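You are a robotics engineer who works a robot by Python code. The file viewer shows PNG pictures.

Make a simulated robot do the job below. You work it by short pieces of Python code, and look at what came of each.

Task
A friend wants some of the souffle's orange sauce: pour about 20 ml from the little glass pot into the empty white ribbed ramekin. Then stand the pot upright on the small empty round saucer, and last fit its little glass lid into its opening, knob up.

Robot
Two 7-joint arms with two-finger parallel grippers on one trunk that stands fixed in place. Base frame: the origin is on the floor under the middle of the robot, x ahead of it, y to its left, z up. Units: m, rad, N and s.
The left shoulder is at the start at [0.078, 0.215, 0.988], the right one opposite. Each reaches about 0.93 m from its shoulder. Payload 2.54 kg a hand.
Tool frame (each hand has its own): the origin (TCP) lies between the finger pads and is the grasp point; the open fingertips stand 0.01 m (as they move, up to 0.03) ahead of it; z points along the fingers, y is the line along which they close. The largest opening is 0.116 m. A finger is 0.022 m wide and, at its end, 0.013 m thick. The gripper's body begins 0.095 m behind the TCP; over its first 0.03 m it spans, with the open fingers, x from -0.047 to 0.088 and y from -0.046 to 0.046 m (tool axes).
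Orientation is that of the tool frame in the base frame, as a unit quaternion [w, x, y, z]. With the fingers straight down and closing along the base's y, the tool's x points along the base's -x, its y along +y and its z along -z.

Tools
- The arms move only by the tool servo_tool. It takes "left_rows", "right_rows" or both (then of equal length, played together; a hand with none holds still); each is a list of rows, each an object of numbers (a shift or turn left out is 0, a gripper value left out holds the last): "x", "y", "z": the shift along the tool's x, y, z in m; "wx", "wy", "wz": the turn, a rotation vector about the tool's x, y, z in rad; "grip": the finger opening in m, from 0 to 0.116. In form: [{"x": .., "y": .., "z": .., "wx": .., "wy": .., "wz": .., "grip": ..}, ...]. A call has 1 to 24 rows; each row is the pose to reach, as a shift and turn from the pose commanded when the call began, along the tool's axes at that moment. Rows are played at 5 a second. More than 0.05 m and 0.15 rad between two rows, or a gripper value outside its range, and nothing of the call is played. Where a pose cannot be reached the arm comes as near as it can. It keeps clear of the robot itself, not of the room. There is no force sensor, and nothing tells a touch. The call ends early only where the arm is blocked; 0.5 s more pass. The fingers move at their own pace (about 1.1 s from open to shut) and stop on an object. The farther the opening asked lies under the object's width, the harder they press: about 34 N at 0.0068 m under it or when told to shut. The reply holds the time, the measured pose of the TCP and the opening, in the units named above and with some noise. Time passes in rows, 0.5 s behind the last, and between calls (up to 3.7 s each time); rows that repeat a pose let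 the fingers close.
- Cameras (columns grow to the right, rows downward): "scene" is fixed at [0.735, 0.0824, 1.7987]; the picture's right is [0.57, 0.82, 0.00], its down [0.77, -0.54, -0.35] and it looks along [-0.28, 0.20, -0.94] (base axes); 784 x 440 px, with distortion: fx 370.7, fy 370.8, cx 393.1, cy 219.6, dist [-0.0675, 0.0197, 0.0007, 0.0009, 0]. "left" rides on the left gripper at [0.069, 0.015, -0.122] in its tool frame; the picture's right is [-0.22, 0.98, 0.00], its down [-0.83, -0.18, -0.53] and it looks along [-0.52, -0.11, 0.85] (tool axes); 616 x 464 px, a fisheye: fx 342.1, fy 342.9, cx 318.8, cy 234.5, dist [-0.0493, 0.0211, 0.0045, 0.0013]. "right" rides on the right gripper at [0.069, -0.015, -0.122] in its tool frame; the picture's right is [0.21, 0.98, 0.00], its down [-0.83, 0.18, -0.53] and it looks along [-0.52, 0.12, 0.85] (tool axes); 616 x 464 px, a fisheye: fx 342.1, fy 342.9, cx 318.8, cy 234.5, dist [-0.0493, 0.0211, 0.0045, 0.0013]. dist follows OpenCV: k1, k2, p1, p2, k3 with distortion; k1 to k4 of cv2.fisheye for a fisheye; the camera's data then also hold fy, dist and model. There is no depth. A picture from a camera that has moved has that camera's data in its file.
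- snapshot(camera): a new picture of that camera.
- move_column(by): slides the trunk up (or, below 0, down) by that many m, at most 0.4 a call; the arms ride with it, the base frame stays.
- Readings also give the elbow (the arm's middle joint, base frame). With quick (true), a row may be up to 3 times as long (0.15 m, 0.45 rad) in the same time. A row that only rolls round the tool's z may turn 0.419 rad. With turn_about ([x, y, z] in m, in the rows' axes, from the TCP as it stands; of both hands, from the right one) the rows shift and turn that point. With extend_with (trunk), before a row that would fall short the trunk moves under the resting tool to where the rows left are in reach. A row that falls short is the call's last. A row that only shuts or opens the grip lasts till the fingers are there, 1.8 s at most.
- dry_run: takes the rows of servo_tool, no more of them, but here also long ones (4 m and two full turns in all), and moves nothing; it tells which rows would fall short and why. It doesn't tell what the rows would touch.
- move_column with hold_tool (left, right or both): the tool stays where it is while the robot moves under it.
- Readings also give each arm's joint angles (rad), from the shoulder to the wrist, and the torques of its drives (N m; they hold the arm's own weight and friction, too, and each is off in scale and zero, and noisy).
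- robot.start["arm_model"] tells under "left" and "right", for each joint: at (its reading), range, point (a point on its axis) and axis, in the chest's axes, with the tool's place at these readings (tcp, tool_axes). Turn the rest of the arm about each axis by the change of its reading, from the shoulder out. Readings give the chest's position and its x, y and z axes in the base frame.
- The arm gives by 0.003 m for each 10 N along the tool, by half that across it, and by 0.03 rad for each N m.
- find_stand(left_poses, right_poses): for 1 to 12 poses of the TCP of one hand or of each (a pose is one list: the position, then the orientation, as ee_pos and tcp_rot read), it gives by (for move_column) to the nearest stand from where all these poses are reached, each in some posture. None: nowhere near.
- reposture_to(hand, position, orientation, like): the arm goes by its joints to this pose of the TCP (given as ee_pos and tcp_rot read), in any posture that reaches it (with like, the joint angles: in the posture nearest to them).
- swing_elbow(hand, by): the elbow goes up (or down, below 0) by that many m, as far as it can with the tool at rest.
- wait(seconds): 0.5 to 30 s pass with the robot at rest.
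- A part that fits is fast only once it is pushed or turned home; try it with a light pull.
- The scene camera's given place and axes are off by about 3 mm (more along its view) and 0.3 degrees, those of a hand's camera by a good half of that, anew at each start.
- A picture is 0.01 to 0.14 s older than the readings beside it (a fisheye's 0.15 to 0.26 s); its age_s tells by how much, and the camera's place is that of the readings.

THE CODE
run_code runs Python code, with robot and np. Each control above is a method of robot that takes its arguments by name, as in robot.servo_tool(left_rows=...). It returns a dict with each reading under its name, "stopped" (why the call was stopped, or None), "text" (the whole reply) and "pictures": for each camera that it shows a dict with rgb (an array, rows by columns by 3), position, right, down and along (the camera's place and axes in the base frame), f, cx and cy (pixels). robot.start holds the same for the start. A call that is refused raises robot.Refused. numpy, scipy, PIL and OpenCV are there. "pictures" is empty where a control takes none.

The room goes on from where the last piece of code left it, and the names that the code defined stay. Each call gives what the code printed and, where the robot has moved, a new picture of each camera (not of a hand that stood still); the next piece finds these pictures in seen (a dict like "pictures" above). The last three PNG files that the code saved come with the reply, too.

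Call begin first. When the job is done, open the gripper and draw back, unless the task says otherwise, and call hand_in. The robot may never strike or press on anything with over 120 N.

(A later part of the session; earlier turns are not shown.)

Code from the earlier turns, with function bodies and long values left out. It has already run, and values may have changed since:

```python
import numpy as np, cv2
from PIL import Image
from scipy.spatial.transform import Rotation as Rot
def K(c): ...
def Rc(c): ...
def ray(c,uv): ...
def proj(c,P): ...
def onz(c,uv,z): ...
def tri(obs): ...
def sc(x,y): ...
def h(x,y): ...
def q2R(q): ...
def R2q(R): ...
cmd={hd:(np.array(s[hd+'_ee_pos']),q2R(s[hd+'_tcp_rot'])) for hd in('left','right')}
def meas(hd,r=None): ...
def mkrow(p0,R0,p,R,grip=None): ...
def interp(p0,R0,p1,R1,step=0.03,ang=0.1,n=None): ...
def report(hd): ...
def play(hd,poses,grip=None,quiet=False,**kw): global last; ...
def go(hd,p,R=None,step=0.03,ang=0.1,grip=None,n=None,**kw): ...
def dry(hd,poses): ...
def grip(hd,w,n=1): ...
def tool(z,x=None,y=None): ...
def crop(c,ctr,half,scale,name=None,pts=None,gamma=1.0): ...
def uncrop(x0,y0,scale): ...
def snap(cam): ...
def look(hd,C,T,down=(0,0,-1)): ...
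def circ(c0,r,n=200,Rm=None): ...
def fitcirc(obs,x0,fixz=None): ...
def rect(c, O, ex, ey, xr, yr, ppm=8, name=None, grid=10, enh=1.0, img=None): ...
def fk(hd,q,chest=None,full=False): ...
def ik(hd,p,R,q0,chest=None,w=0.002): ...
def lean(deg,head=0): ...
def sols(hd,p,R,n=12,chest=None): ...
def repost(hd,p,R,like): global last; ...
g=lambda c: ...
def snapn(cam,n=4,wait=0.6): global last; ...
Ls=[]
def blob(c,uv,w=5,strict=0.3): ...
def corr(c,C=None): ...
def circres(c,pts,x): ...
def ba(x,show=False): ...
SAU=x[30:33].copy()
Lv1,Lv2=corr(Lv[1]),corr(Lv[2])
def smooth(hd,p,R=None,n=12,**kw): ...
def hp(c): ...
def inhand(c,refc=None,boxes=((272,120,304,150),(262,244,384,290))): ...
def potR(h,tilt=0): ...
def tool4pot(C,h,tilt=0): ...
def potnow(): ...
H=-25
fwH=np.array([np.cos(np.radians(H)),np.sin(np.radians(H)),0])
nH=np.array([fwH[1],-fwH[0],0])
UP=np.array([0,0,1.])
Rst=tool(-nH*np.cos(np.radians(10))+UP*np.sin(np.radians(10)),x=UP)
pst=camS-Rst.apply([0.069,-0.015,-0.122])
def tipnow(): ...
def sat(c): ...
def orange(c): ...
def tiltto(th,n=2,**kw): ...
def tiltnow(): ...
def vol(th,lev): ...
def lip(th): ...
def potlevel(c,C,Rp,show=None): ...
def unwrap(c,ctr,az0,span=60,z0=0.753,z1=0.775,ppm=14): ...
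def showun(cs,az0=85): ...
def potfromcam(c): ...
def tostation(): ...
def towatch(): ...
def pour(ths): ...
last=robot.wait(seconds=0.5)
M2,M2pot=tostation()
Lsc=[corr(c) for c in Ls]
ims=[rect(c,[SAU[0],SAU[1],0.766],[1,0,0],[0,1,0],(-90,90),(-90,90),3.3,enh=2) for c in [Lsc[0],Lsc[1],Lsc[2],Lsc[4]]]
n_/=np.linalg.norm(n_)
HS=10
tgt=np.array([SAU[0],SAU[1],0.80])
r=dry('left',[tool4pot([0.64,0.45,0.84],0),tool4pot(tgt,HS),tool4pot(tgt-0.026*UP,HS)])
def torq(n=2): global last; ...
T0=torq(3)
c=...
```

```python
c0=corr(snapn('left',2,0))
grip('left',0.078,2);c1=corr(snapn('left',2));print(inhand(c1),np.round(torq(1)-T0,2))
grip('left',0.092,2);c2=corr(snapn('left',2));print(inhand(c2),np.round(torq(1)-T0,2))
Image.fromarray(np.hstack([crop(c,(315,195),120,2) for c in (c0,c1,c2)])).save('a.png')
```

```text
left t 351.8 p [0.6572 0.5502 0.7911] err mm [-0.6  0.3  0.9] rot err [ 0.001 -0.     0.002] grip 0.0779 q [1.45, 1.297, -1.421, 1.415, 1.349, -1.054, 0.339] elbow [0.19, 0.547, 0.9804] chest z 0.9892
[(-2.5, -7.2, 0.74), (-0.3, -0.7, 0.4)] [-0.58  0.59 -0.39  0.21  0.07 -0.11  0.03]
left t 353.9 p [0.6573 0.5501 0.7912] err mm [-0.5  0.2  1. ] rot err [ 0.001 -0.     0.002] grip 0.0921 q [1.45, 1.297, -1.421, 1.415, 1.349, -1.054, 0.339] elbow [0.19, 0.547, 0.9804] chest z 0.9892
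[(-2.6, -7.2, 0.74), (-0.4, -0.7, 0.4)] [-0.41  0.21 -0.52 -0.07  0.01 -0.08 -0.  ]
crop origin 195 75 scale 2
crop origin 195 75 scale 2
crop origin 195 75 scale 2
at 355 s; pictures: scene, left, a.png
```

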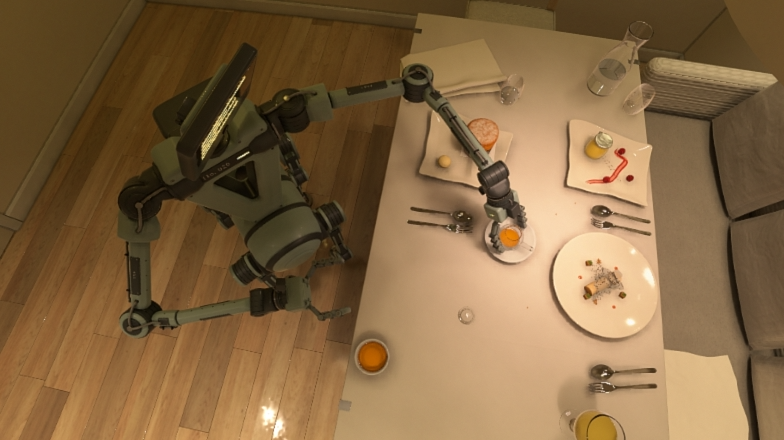

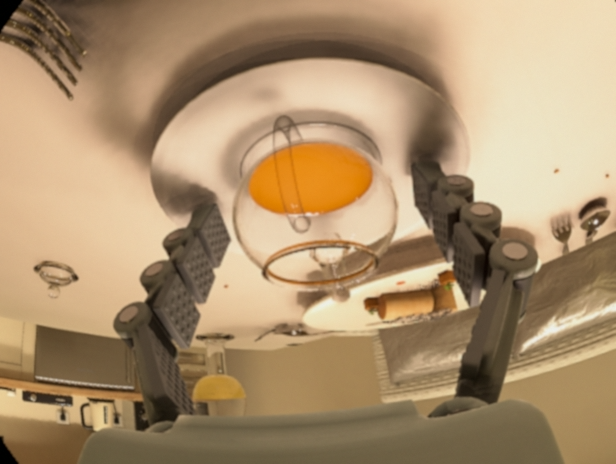

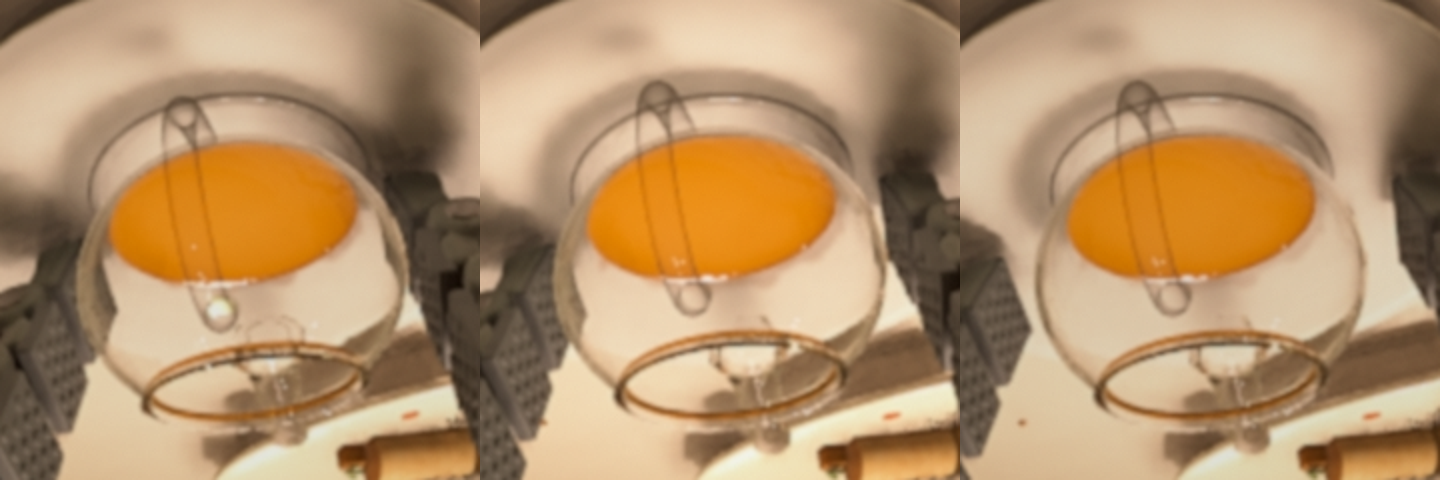

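```python
p,R=cmd['left'];go('left',p-R.apply([0,0,0.02])+0.003*UP,step=0.007,quiet=True);go('left',p-R.apply([0,0,0.07])+0.005*UP,step=0.015)
PS=np.array([0.663,0.551,0.805])
O1=corr(snapn('left'))
Rlid=lean(13,10)
go('left',[0.655,0.55,0.865],Rlid,step=0.015)
O2=corr(snapn('left'))
crop(O1,PS,70,8,'a.png');crop(O2,PS,70,8,'b.png')
LIDc=np.array([0.7645,0.309,0.75])
n_=LIDc-Lv2['position'];n_[2]=0;n_/=np.linalg.norm(n_)
rect(Lv2,LIDc,[n_[1],-n_[0],0],UP,(-32,32),(-16,32),16,'c.png',grid=5,enh=1.5);print(Lv2['position'])
```

```text
left t 357.6 p [0.6193 0.5448 0.8533] err mm [-1.1  1.6 -0.7] rot err [ 0.001 -0.     0.002] grip 0.0921 q [1.525, 1.391, -1.346, 1.557, 1.361, -1.211, 0.358] elbow [0.1578, 0.5531, 0.9916] chest z 0.9892
left t 359.4 p [0.6538 0.5519 0.8656] err mm [-1.2  1.9  0.6] rot err [-0.001  0.009  0.003] grip 0.0921 q [1.679, 1.023, -1.4, 0.977, 1.442, -1.602, 0.119] elbow [0.2748, 0.5075, 1.0142] chest z 0.9872
crop origin 249 116 scale 8
crop origin 243 94 scale 8
[0.6012 0.3213 0.8414]
at 360 s; pictures: scene, left, a.png, b.png, c.png
```

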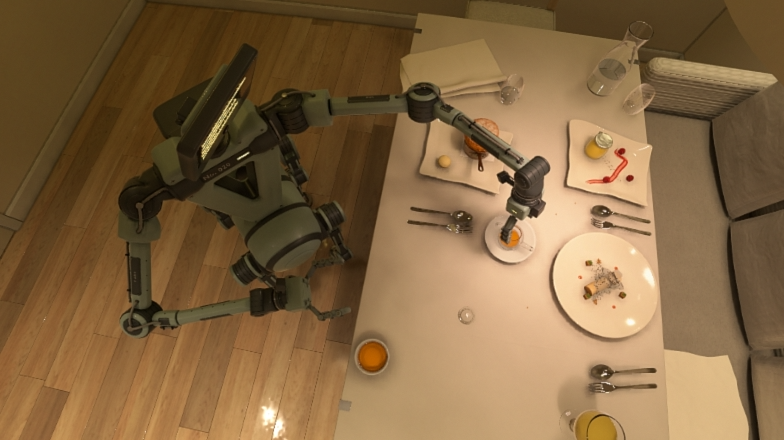

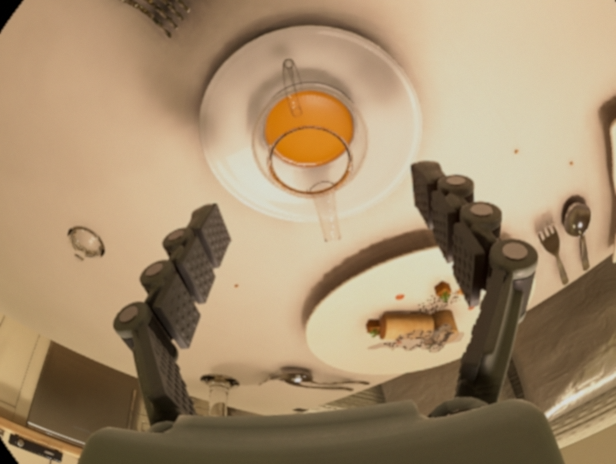

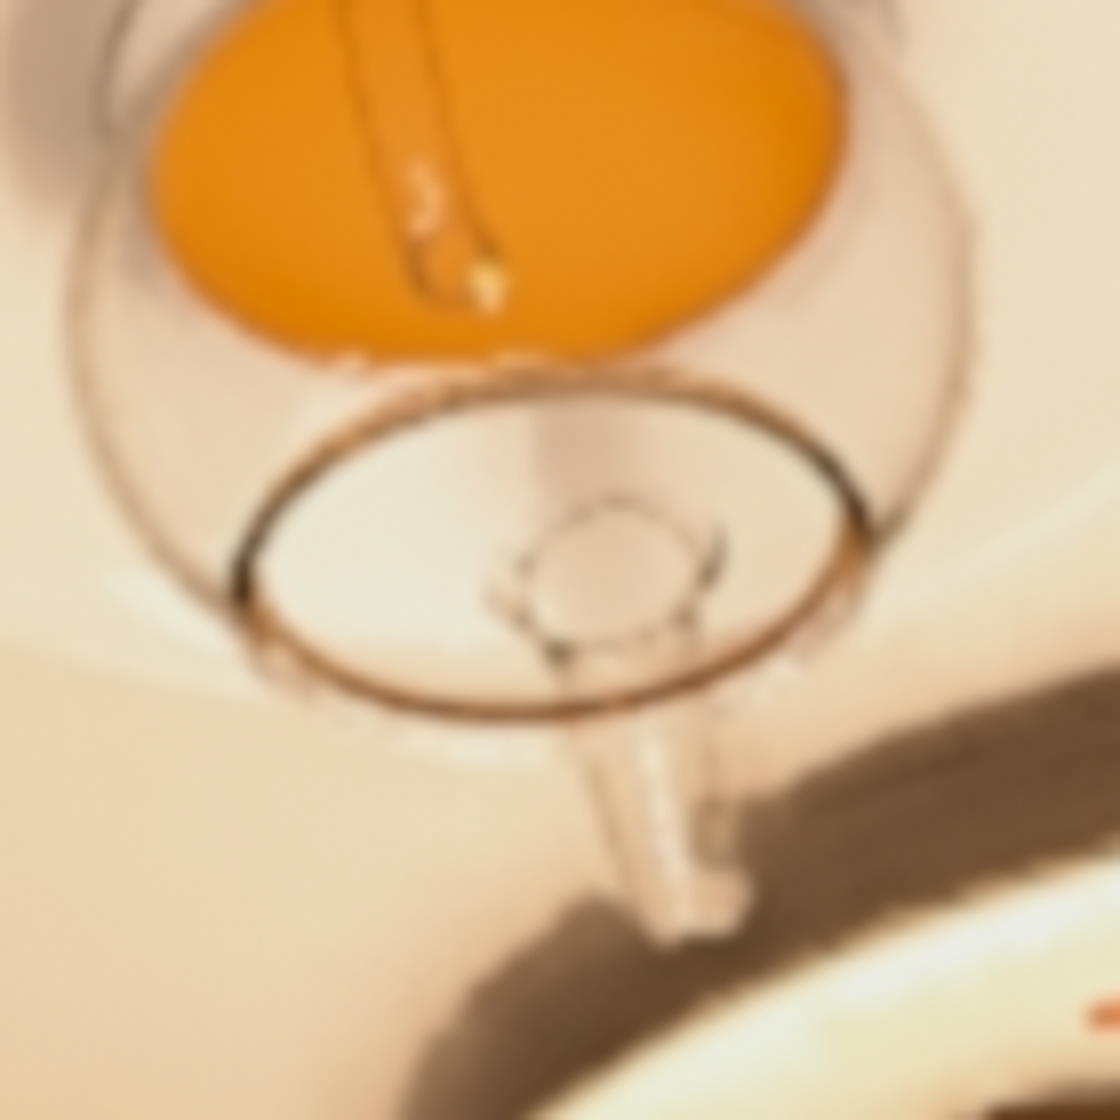

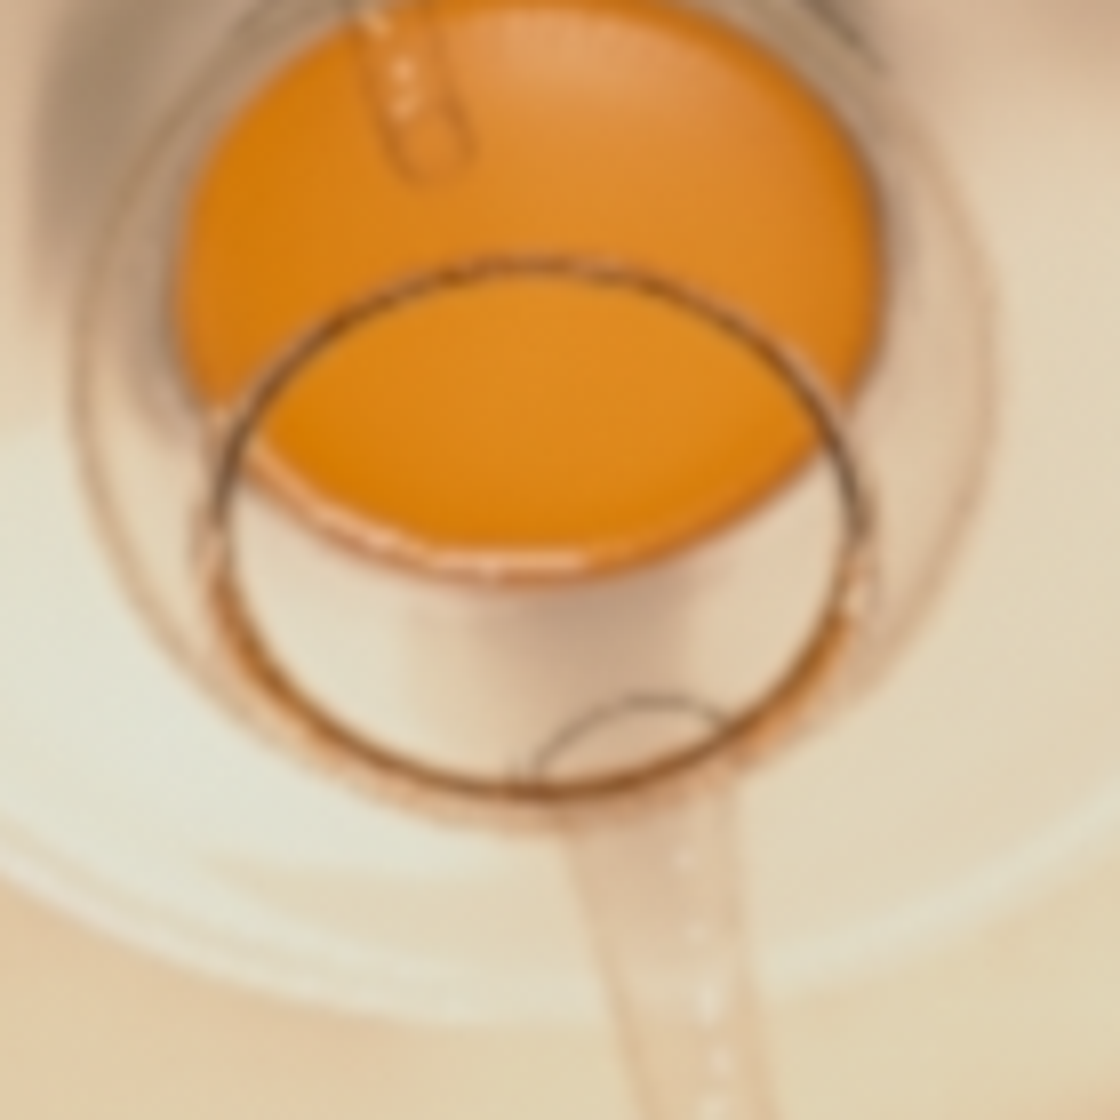

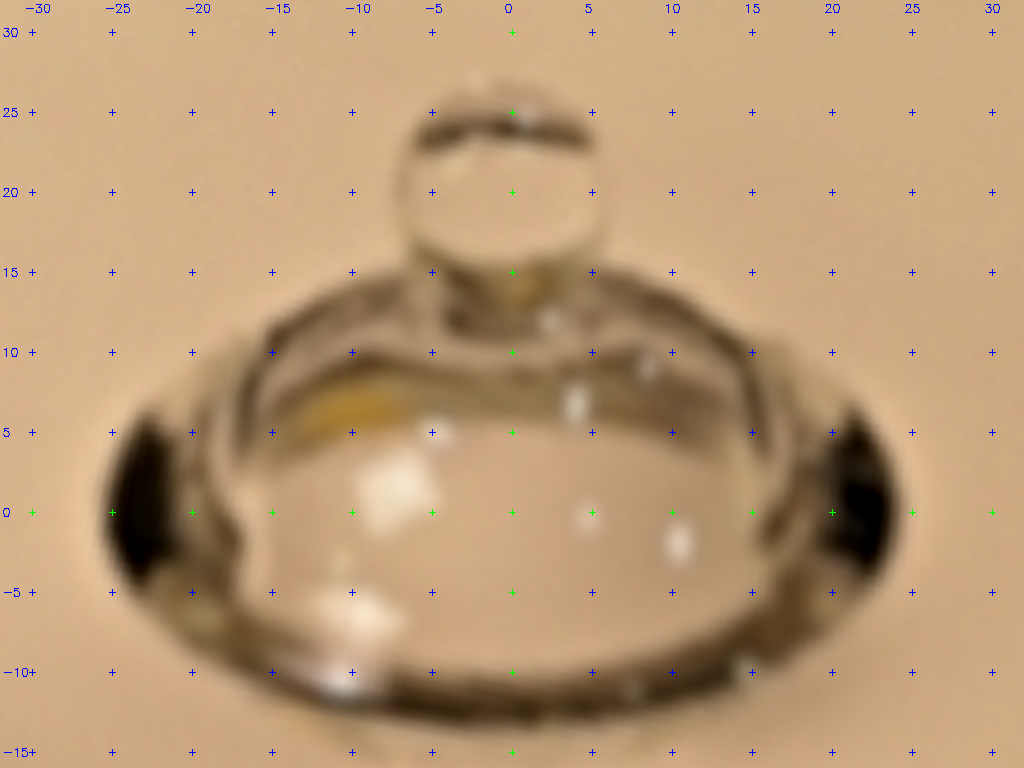

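```python
a0=uncrop(249,116,8);a1=uncrop(243,94,8)
oobs=[(O1,[a0(*p) for p in [(580,383),(400,412),(290,488),(240,590),(330,683),(500,714),(700,677),(820,595),(860,520),(780,425)]]),
(O2,[a1(*p) for p in [(530,266),(350,315),(250,420),(218,540),(290,700),(420,776),(540,794),(700,755),(820,645),(857,520),(800,380),(680,293)]])]
of=fitcirc(oobs,[0.663,0.551,0.805,0.022]);print(of)
for ob in oobs: print(fitcirc([ob],[0.663,0.551,0.805,0.022],of[0][2]))
OPEN=of[0][:3].copy()
KN=np.array([0.7648,0.3088,0.7695])
Rlid=lean(14,10);zl=Rlid.apply([0,0,1])
r=dry('left',[([0.68,0.45,0.89],Rlid),(KN-zl*0.08,Rlid),(KN-zl*0.022,Rlid),(KN-zl*0.022+0.08*UP,Rlid),(OPEN+0.06*UP-zl*0.022,Rlid),(OPEN+0.015*UP-zl*0.022,Rlid)])
assert 'every row' in r['text']
go('left',[0.68,0.45,0.89],Rlid,quiet=True);go('left',KN-zl*0.08,Rlid,grip=0.03)
K1=corr(snapn('left'))
go('left',KN-zl*0.05,Rlid,step=0.01)
K2=corr(snapn('left'))
crop(K1,KN,60,9,'a.png',pts=[(KN,(0,0,255))]);crop(K2,KN,60,9,'b.png',pts=[(KN,(0,0,255))]);
```

```text
(array([0.6602, 0.5494, 0.8066, 0.0223]), np.float64(0.6216039451044696))
(array([0.6602, 0.5499, 0.805 , 0.0224]), np.float64(0.6558756119845772))
(array([ 0.6602,  0.5492, -0.375 ,  0.0222]), np.float64(0.22624283154122893))
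every row is in reach
left t 362.8 p [0.7453 0.3063 0.8471] err mm [-0.4  0.9 -0. ] rot err [-0.     0.005  0.005] grip 0.0302 q [1.628, 0.623, -1.405, 1.012, 1.377, -1.562, 0.552] elbow [0.3728, 0.4062, 1.0099] chest z 0.9923
left t 364.6 p [0.7518 0.3088 0.819 ] err mm [-1.1  2.1  1. ] rot err [0.    0.003 0.001] grip 0.0302 q [1.583, 0.614, -1.405, 0.988, 1.358, -1.513, 0.539] elbow [0.3764, 0.4001, 0.9978] chest z 0.9923
crop origin 255 101 scale 9
crop origin 255 121 scale 9
at 365 s; pictures: scene, left, a.png, b.png
```

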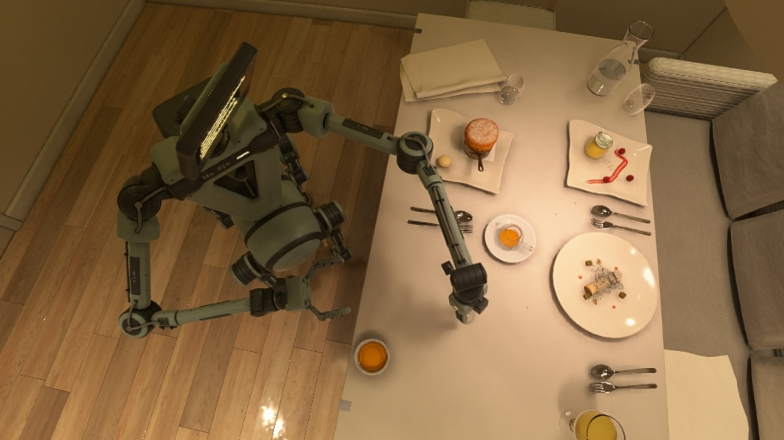

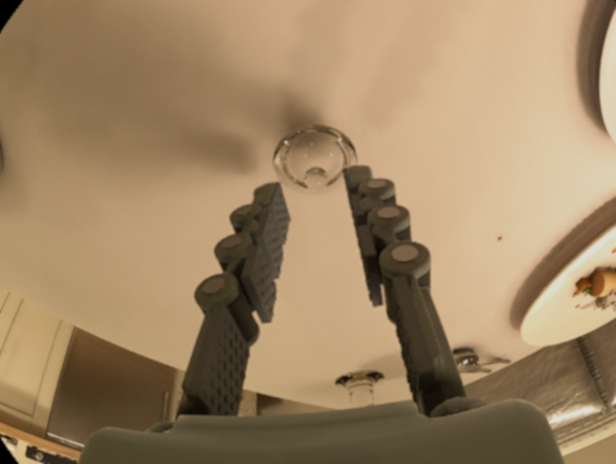

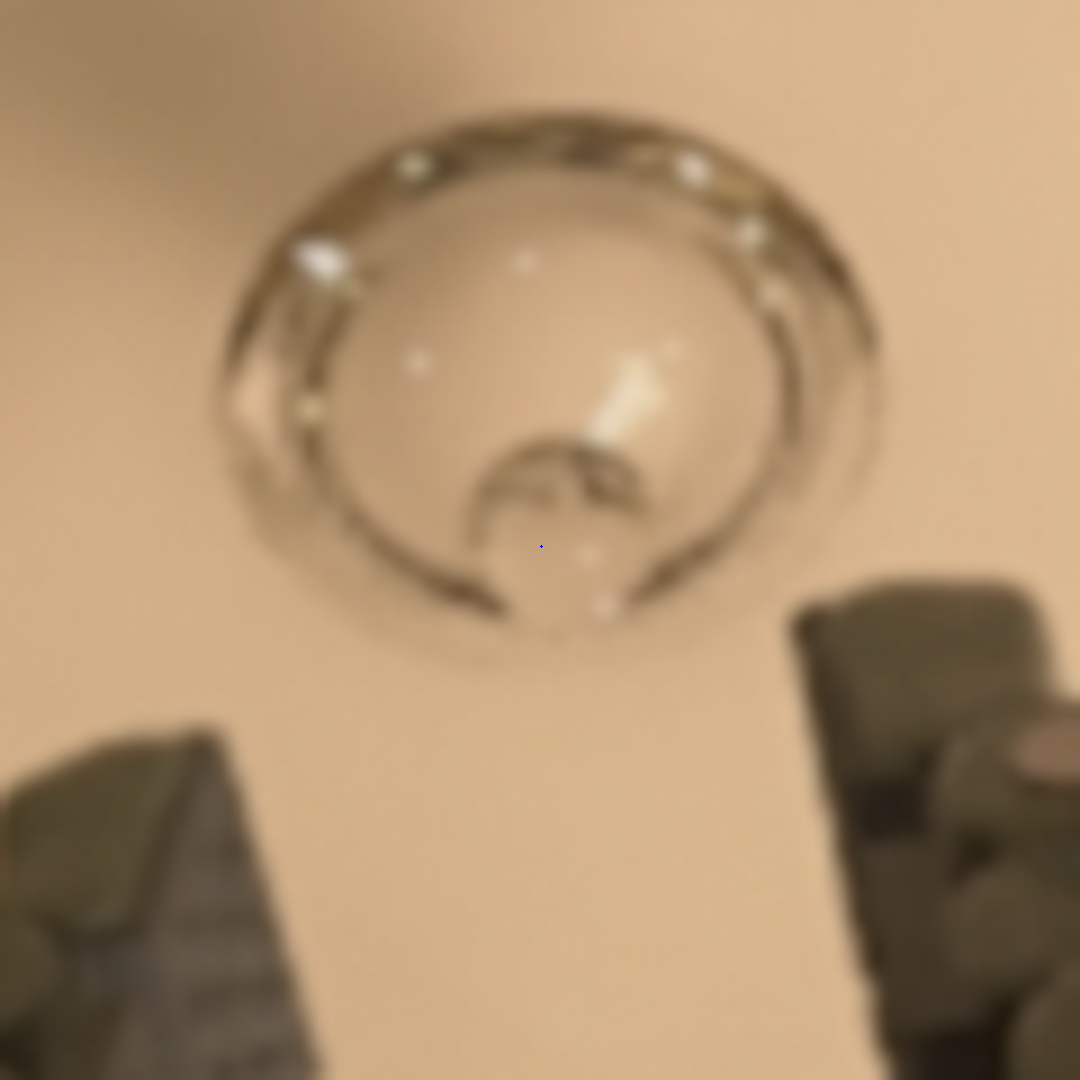

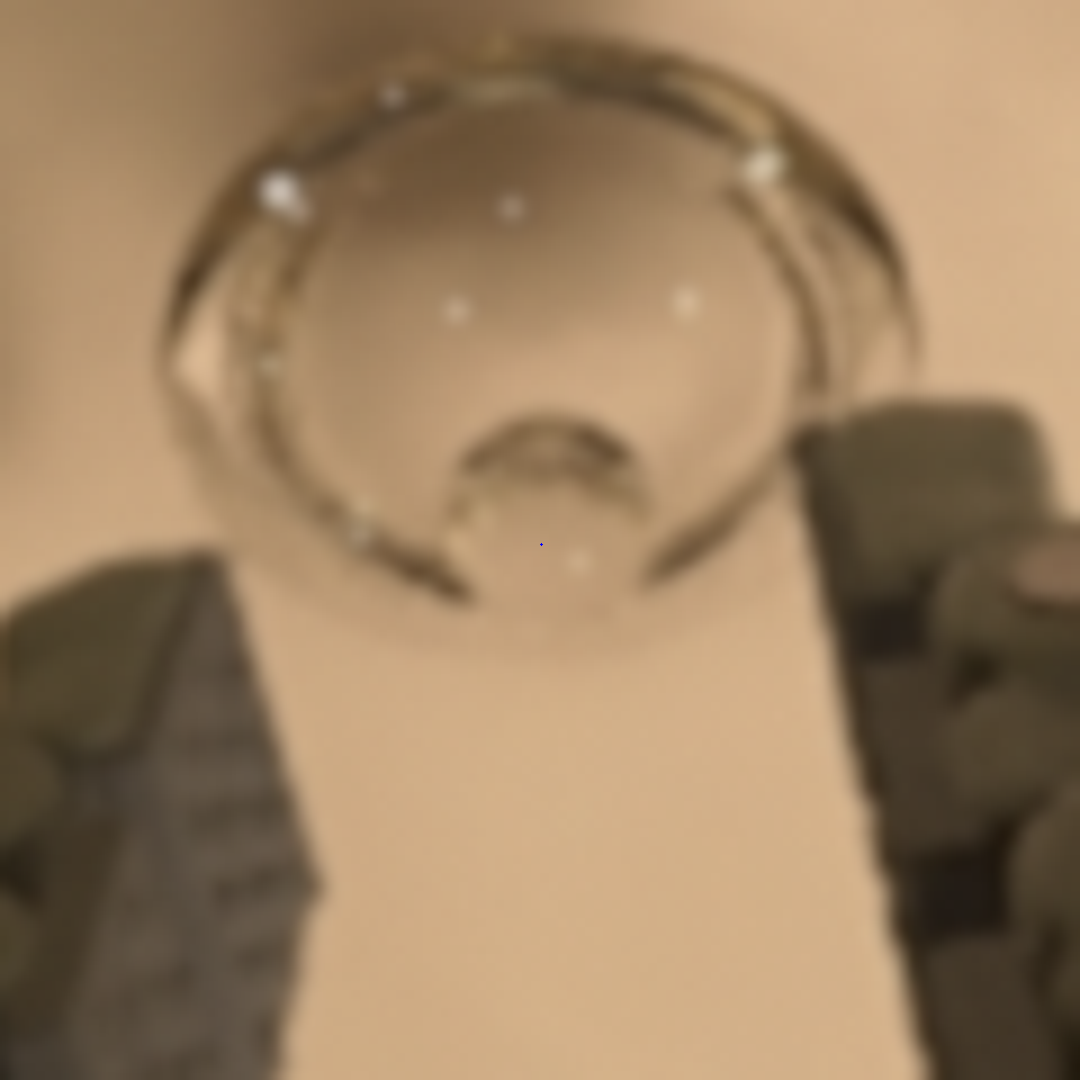

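```python
KN=np.array([0.7648,0.3095,0.7695])
go('left',KN-zl*0.033,Rlid,step=0.006,grip=0.024,quiet=True);T0=torq(2)
go('left',KN-zl*0.025,Rlid,step=0.003);print(np.round(torq(2)-T0,2))
K3=corr(snapn('left',4,0));p,R=meas('left');print(R.inv().apply(KN-p))
crop(K3,KN,60,9,'a.png',pts=[(KN,(0,0,255)),(np.array([p+R.apply([xx,sg*0.012,0.030]) for sg in(-1,1) for xx in np.linspace(-0.011,0.011,5)]),(255,255,0))],gamma=0.7);
```

```text
left t 368.0 p [0.7582 0.3094 0.7948] err mm [-0.6  1.   1. ] rot err [-0.002  0.005  0.005] grip 0.0244 q [1.545, 0.597, -1.403, 0.951, 1.344, -1.473, 0.524] elbow [0.3776, 0.3932, 0.9876] chest z 0.9923
[ 0.11  0.9  -0.17 -0.07  0.   -0.02 -0.02]
[-0.0004 -0.001   0.0263]
crop origin 253 140 scale 9
at 369 s; pictures: scene, left, a.png
```

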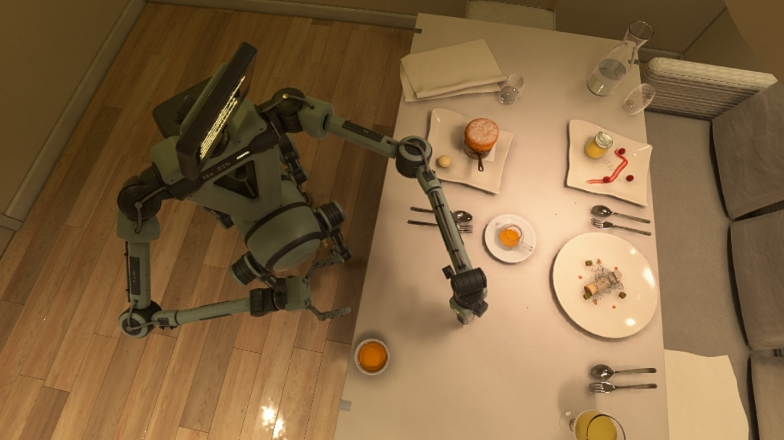

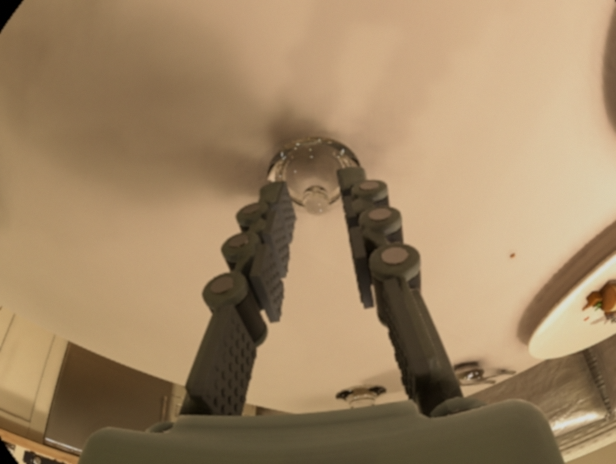

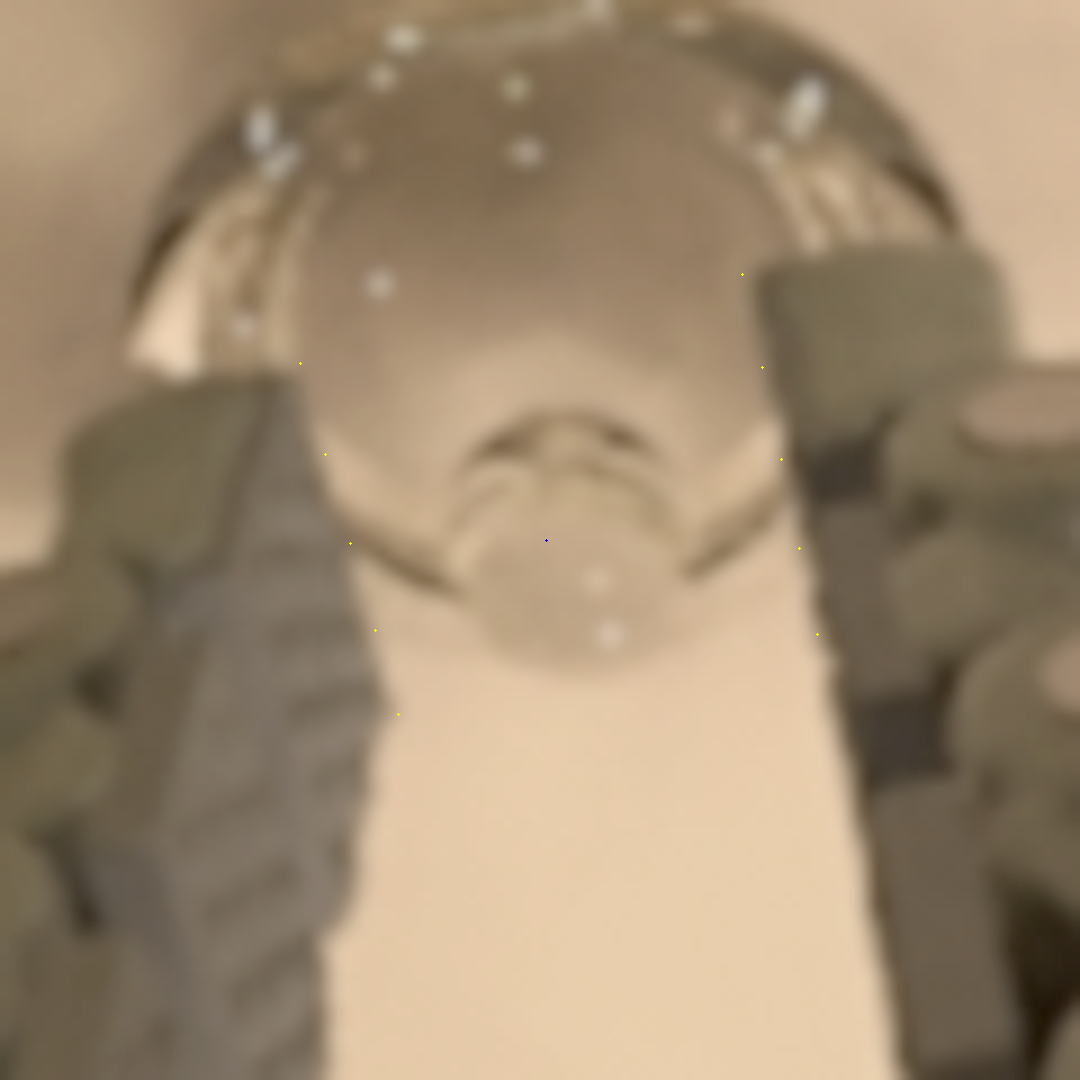

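```python
go('left',KN-zl*0.023,Rlid,n=2);print(np.round(torq(2)-T0,2))
K4=corr(snapn('left',3,0))
grip('left',0.018);grip('left',0.0,4);print(np.round(torq(2)-T0,2))
K5=corr(snapn('left',3,0));pK,RK=meas('left')
go('left',cmd['left'][0]+0.006*UP,n=3)
K6=corr(snapn('left',3,1.0));K7=corr(snapn('left',3,2.0));report('left')
ims=[crop(c,(315,180),60,5) for c in (K4,K5,K6,K7)]
Image.fromarray(np.vstack([np.hstack(ims[:2]),np.hstack(ims[2:])])).save('a.png')
```

```text
left t 369.7 p [0.7575 0.3098 0.7913] err mm [-1.8  1.3 -0.5] rot err [0.    0.005 0.001] grip 0.0244 q [1.541, 0.597, -1.403, 0.953, 1.342, -1.47, 0.525] elbow [0.3797, 0.3963, 0.9853] chest z 0.9923
[ 0.05  0.62 -0.01  0.01 -0.02 -0.04 -0.04]
left t 372.3 p [0.7573 0.3087 0.7926] err mm [-2.   0.2  0.8] rot err [-0.002  0.007  0.005] grip 0.022 q [1.541, 0.599, -1.403, 0.955, 1.344, -1.471, 0.525] elbow [0.3797, 0.3963, 0.9853] chest z 0.9923
left t 373.4 p [0.7577 0.3088 0.793 ] err mm [-1.6  0.3  1.2] rot err [-0.002  0.003  0.003] grip 0.0127 q [1.543, 0.599, -1.401, 0.953, 1.344, -1.473, 0.524] elbow [0.3797, 0.3963, 0.9853] chest z 0.9923
[-1.8   0.38 -0.95 -0.19  0.02 -0.08  0.01]
left t 375.4 p [0.7584 0.3091 0.7968] err mm [-0.9  0.6 -1. ] rot err [-0.002  0.005  0.003] grip 0.0127 q [1.548, 0.597, -1.398, 0.949, 1.344, -1.48, 0.52] elbow [0.3783, 0.3968, 0.9866] chest z 0.9923
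left t 378.4 p [0.7584 0.3089 0.7969] err mm [-0.9  0.4 -0.9] rot err [-0.     0.005  0.005] grip 0.0127 q [1.548, 0.597, -1.4, 0.949, 1.344, -1.48, 0.52] elbow [0.3797, 0.3952, 0.9886] chest z 0.9923
crop origin 255 120 scale 5
crop origin 255 120 scale 5
crop origin 255 120 scale 5
crop origin 255 120 scale 5
at 378 s; pictures: scene, left, a.png
```

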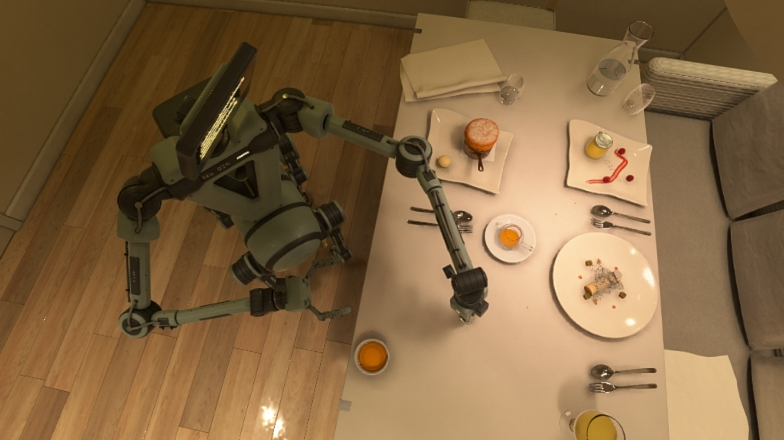

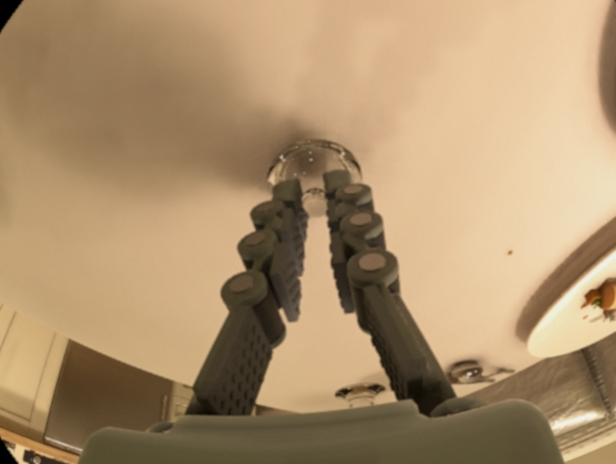

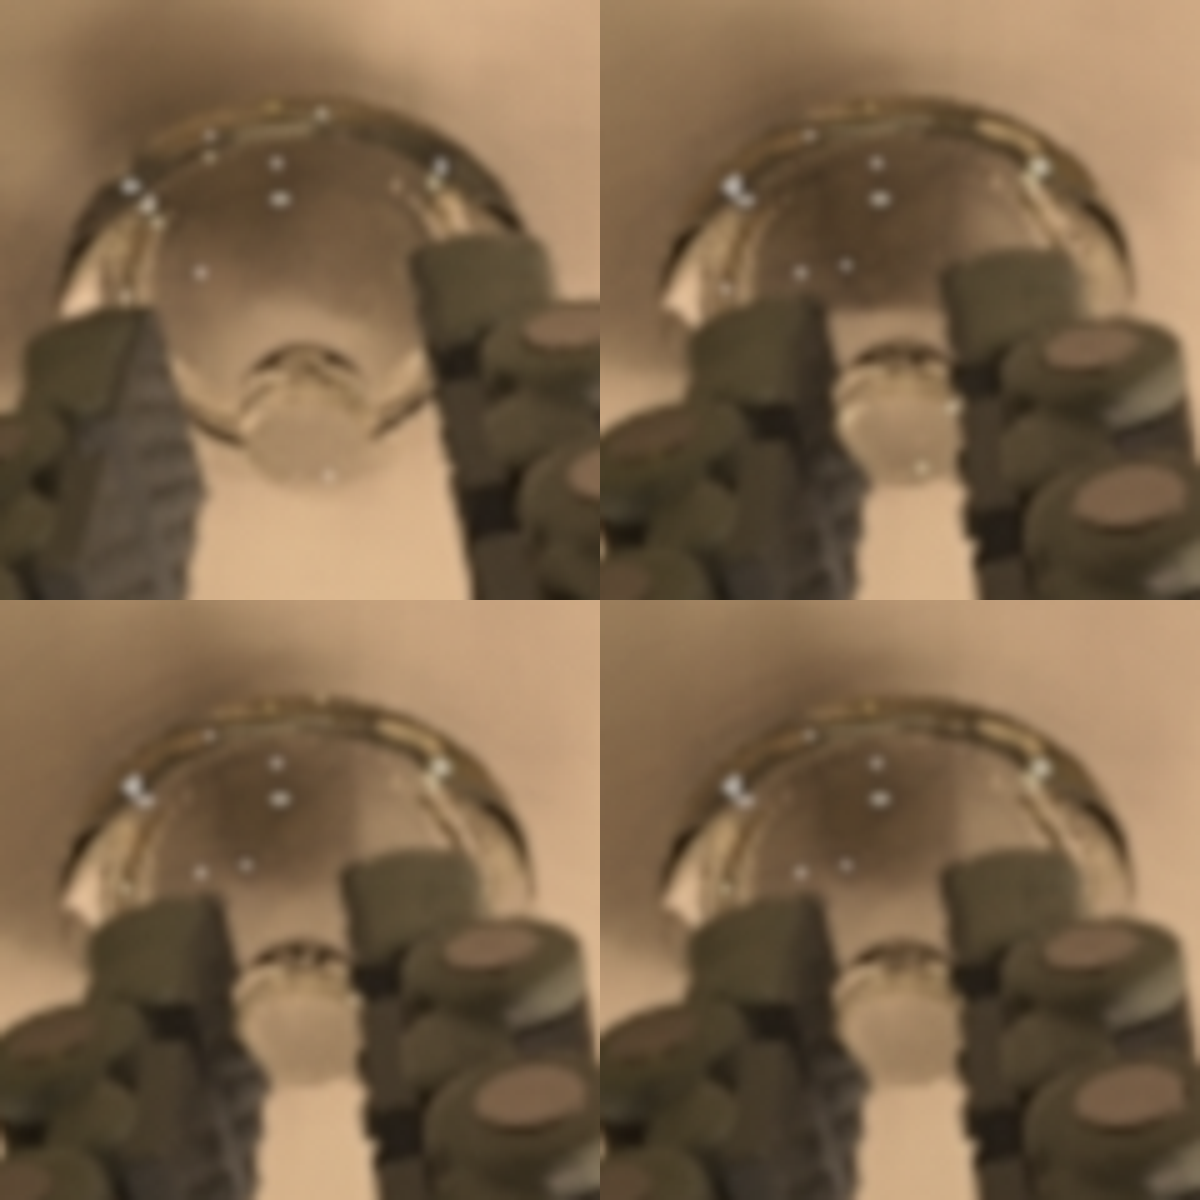

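```python
knT=RK.inv().apply(KN-pK);print(knT)
lidR=RK.inv()*Rot.from_euler('z',10,degrees=True)   # lid frame in tool
def tool4lid(Kp,h,tilt=0):
    R=potR(h,tilt)*lidR.inv();return np.array(Kp,float)-R.apply(knT),R
smooth('left',cmd['left'][0]+0.05*UP,n=6,quiet=True)
KS=np.array([0.56,0.225,0.885])
r=dry('left',[tool4lid(KS,H)]);assert 'every row' in r['text']
smooth('left',*tool4lid(KS,H),n=16)
go('right',pst-0.015*nH,Rst,step=0.015)
N0=corr(snapn('right',8));p,R=meas('left');Kp=p+R.apply(knT);print(Kp,N0['position']-Kp,(R*lidR).as_euler('ZYX',degrees=True))
rect(N0,Kp,fwH,UP,(-36,36),(-32,14),16,'a.png',grid=5,enh=1.5);
```

```text
[-0.0013 -0.0005  0.0245]
every row is in reach
left t 383.6 p [0.5536 0.2287 0.9086] err mm [-0.2  0.2  0.1] rot err [ 0.004  0.004 -0.001] grip 0.0127 q [1.682, 0.963, -1.283, 1.833, 1.63, -1.707, 0.45] elbow [0.291, 0.4916, 1.0201] chest z 0.9877
right t 385.4 p [0.5526 0.1544 0.8195] err mm [ 0.4  0.6 -3.7] rot err [-0.001 -0.001 -0.004] grip 0.1159 q [0.73, 0.469, -1.162, 1.806, -2.229, -0.065, -0.066] elbow [0.2978, -0.3569, 0.7559] chest z 0.9882
[0.5596 0.2254 0.8854] [-0.0751 -0.1842 -0.0195] [-25.0375   0.3164   0.1171]
at 386 s; pictures: scene, right, left, a.png
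```

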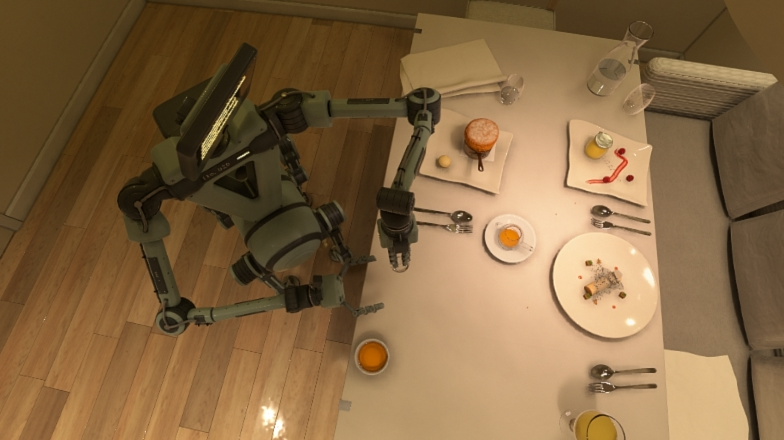

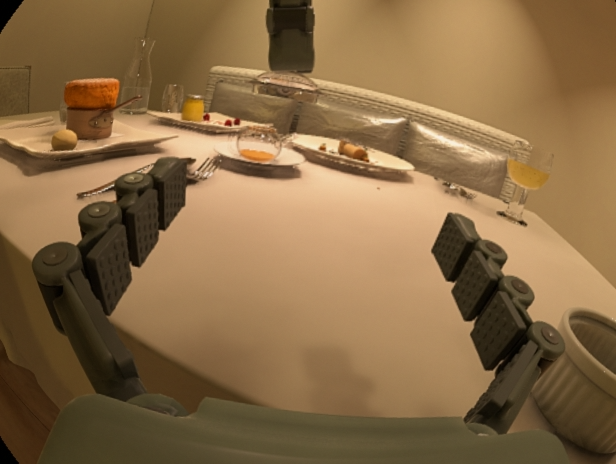

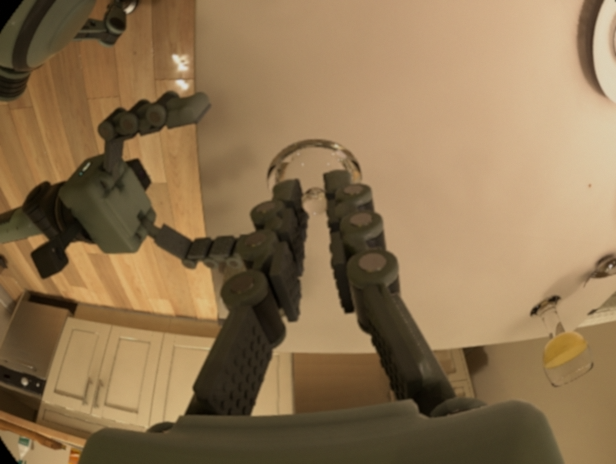

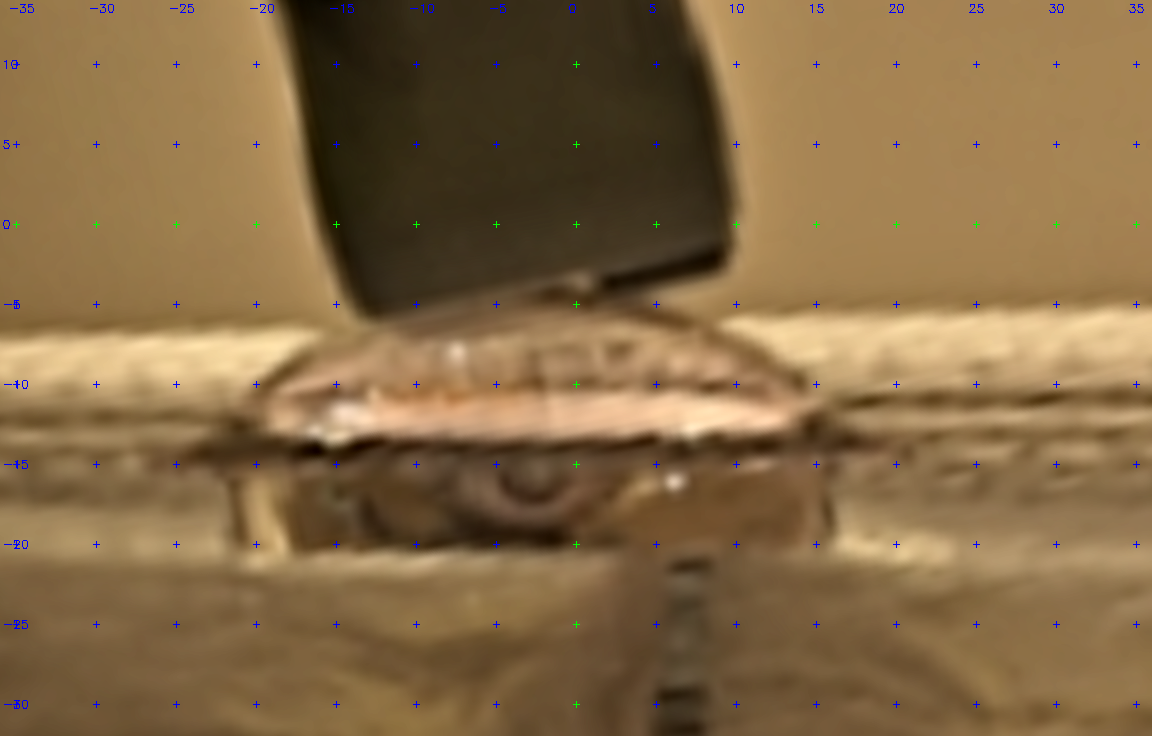

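```python
go('right',pst+0.04*nH+0.03*UP,Rst,quiet=True)
KH=np.array([OPEN[0],OPEN[1],0.875])
smooth('left',*tool4lid(KH,10,0.5),n=20)
dv=np.array([0.35,0.937,0]);Rw=tool(dv*np.cos(np.radians(8))-UP*np.sin(np.radians(8)),x=UP)
pwz=np.array([OPEN[0],OPEN[1],0.815])-0.14*dv
r=dry('right',[([0.55,0.2,0.87],Rw),(pwz+0.03*UP,Rw),(pwz,Rw)]);assert 'every row' in r['text']
go('right',[0.55,0.2,0.87],Rw);go('right',pwz+0.03*UP,Rw,step=0.02);go('right',pwz,Rw,step=0.01)
H1=corr(snapn('left'));W1=corr(snapn('right',6,0))
crop(H1,(312,150),80,7,'a.png',pts=[(circ(OPEN,0.0223,40),(0,0,255))])
crop(W1,OPEN+0.02*UP,80,7,'b.png',pts=[(circ(OPEN,0.0223,40),(0,0,255))]);
```

```text
left t 391.3 p [0.6527 0.5502 0.898 ] err mm [-0.6  1.4 -0.6] rot err [0.    0.001 0.002] grip 0.0127 q [1.726, 1.011, -1.374, 0.962, 1.422, -1.656, 0.113] elbow [0.2774, 0.5003, 1.0252] chest z 0.9881
every row is in reach
right t 392.6 p [0.5487 0.1987 0.869 ] err mm [-1.3 -1.3 -1. ] rot err [-0.002 -0.004 -0.002] grip 0.1159 q [0.808, 0.286, -0.948, 1.859, -2.176, 0.597, -0.066] elbow [0.3302, -0.297, 0.7641] chest z 0.9881
right t 395.3 p [0.6118 0.4192 0.8446] err mm [ 0.6  0.9 -0.4] rot err [ 0.001 -0.006 -0.004] grip 0.1159 q [1.035, -0.3, -1.103, 1.005, -2.025, 0.335, -0.328] elbow [0.3636, -0.0956, 0.8265] chest z 0.9896
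right t 396.3 p [0.6108 0.4187 0.8151] err mm [-0.4  0.4  0.1] rot err [ 0.001 -0.005 -0.006] grip 0.1159 q [1.005, -0.3, -1.14, 0.967, -1.929, 0.279, -0.435] elbow [0.361, -0.0946, 0.8196] chest z 0.9896
crop origin 232 70 scale 7
crop origin 244 12 scale 7
at 397 s; pictures: scene, right, left, a.png, b.png
```

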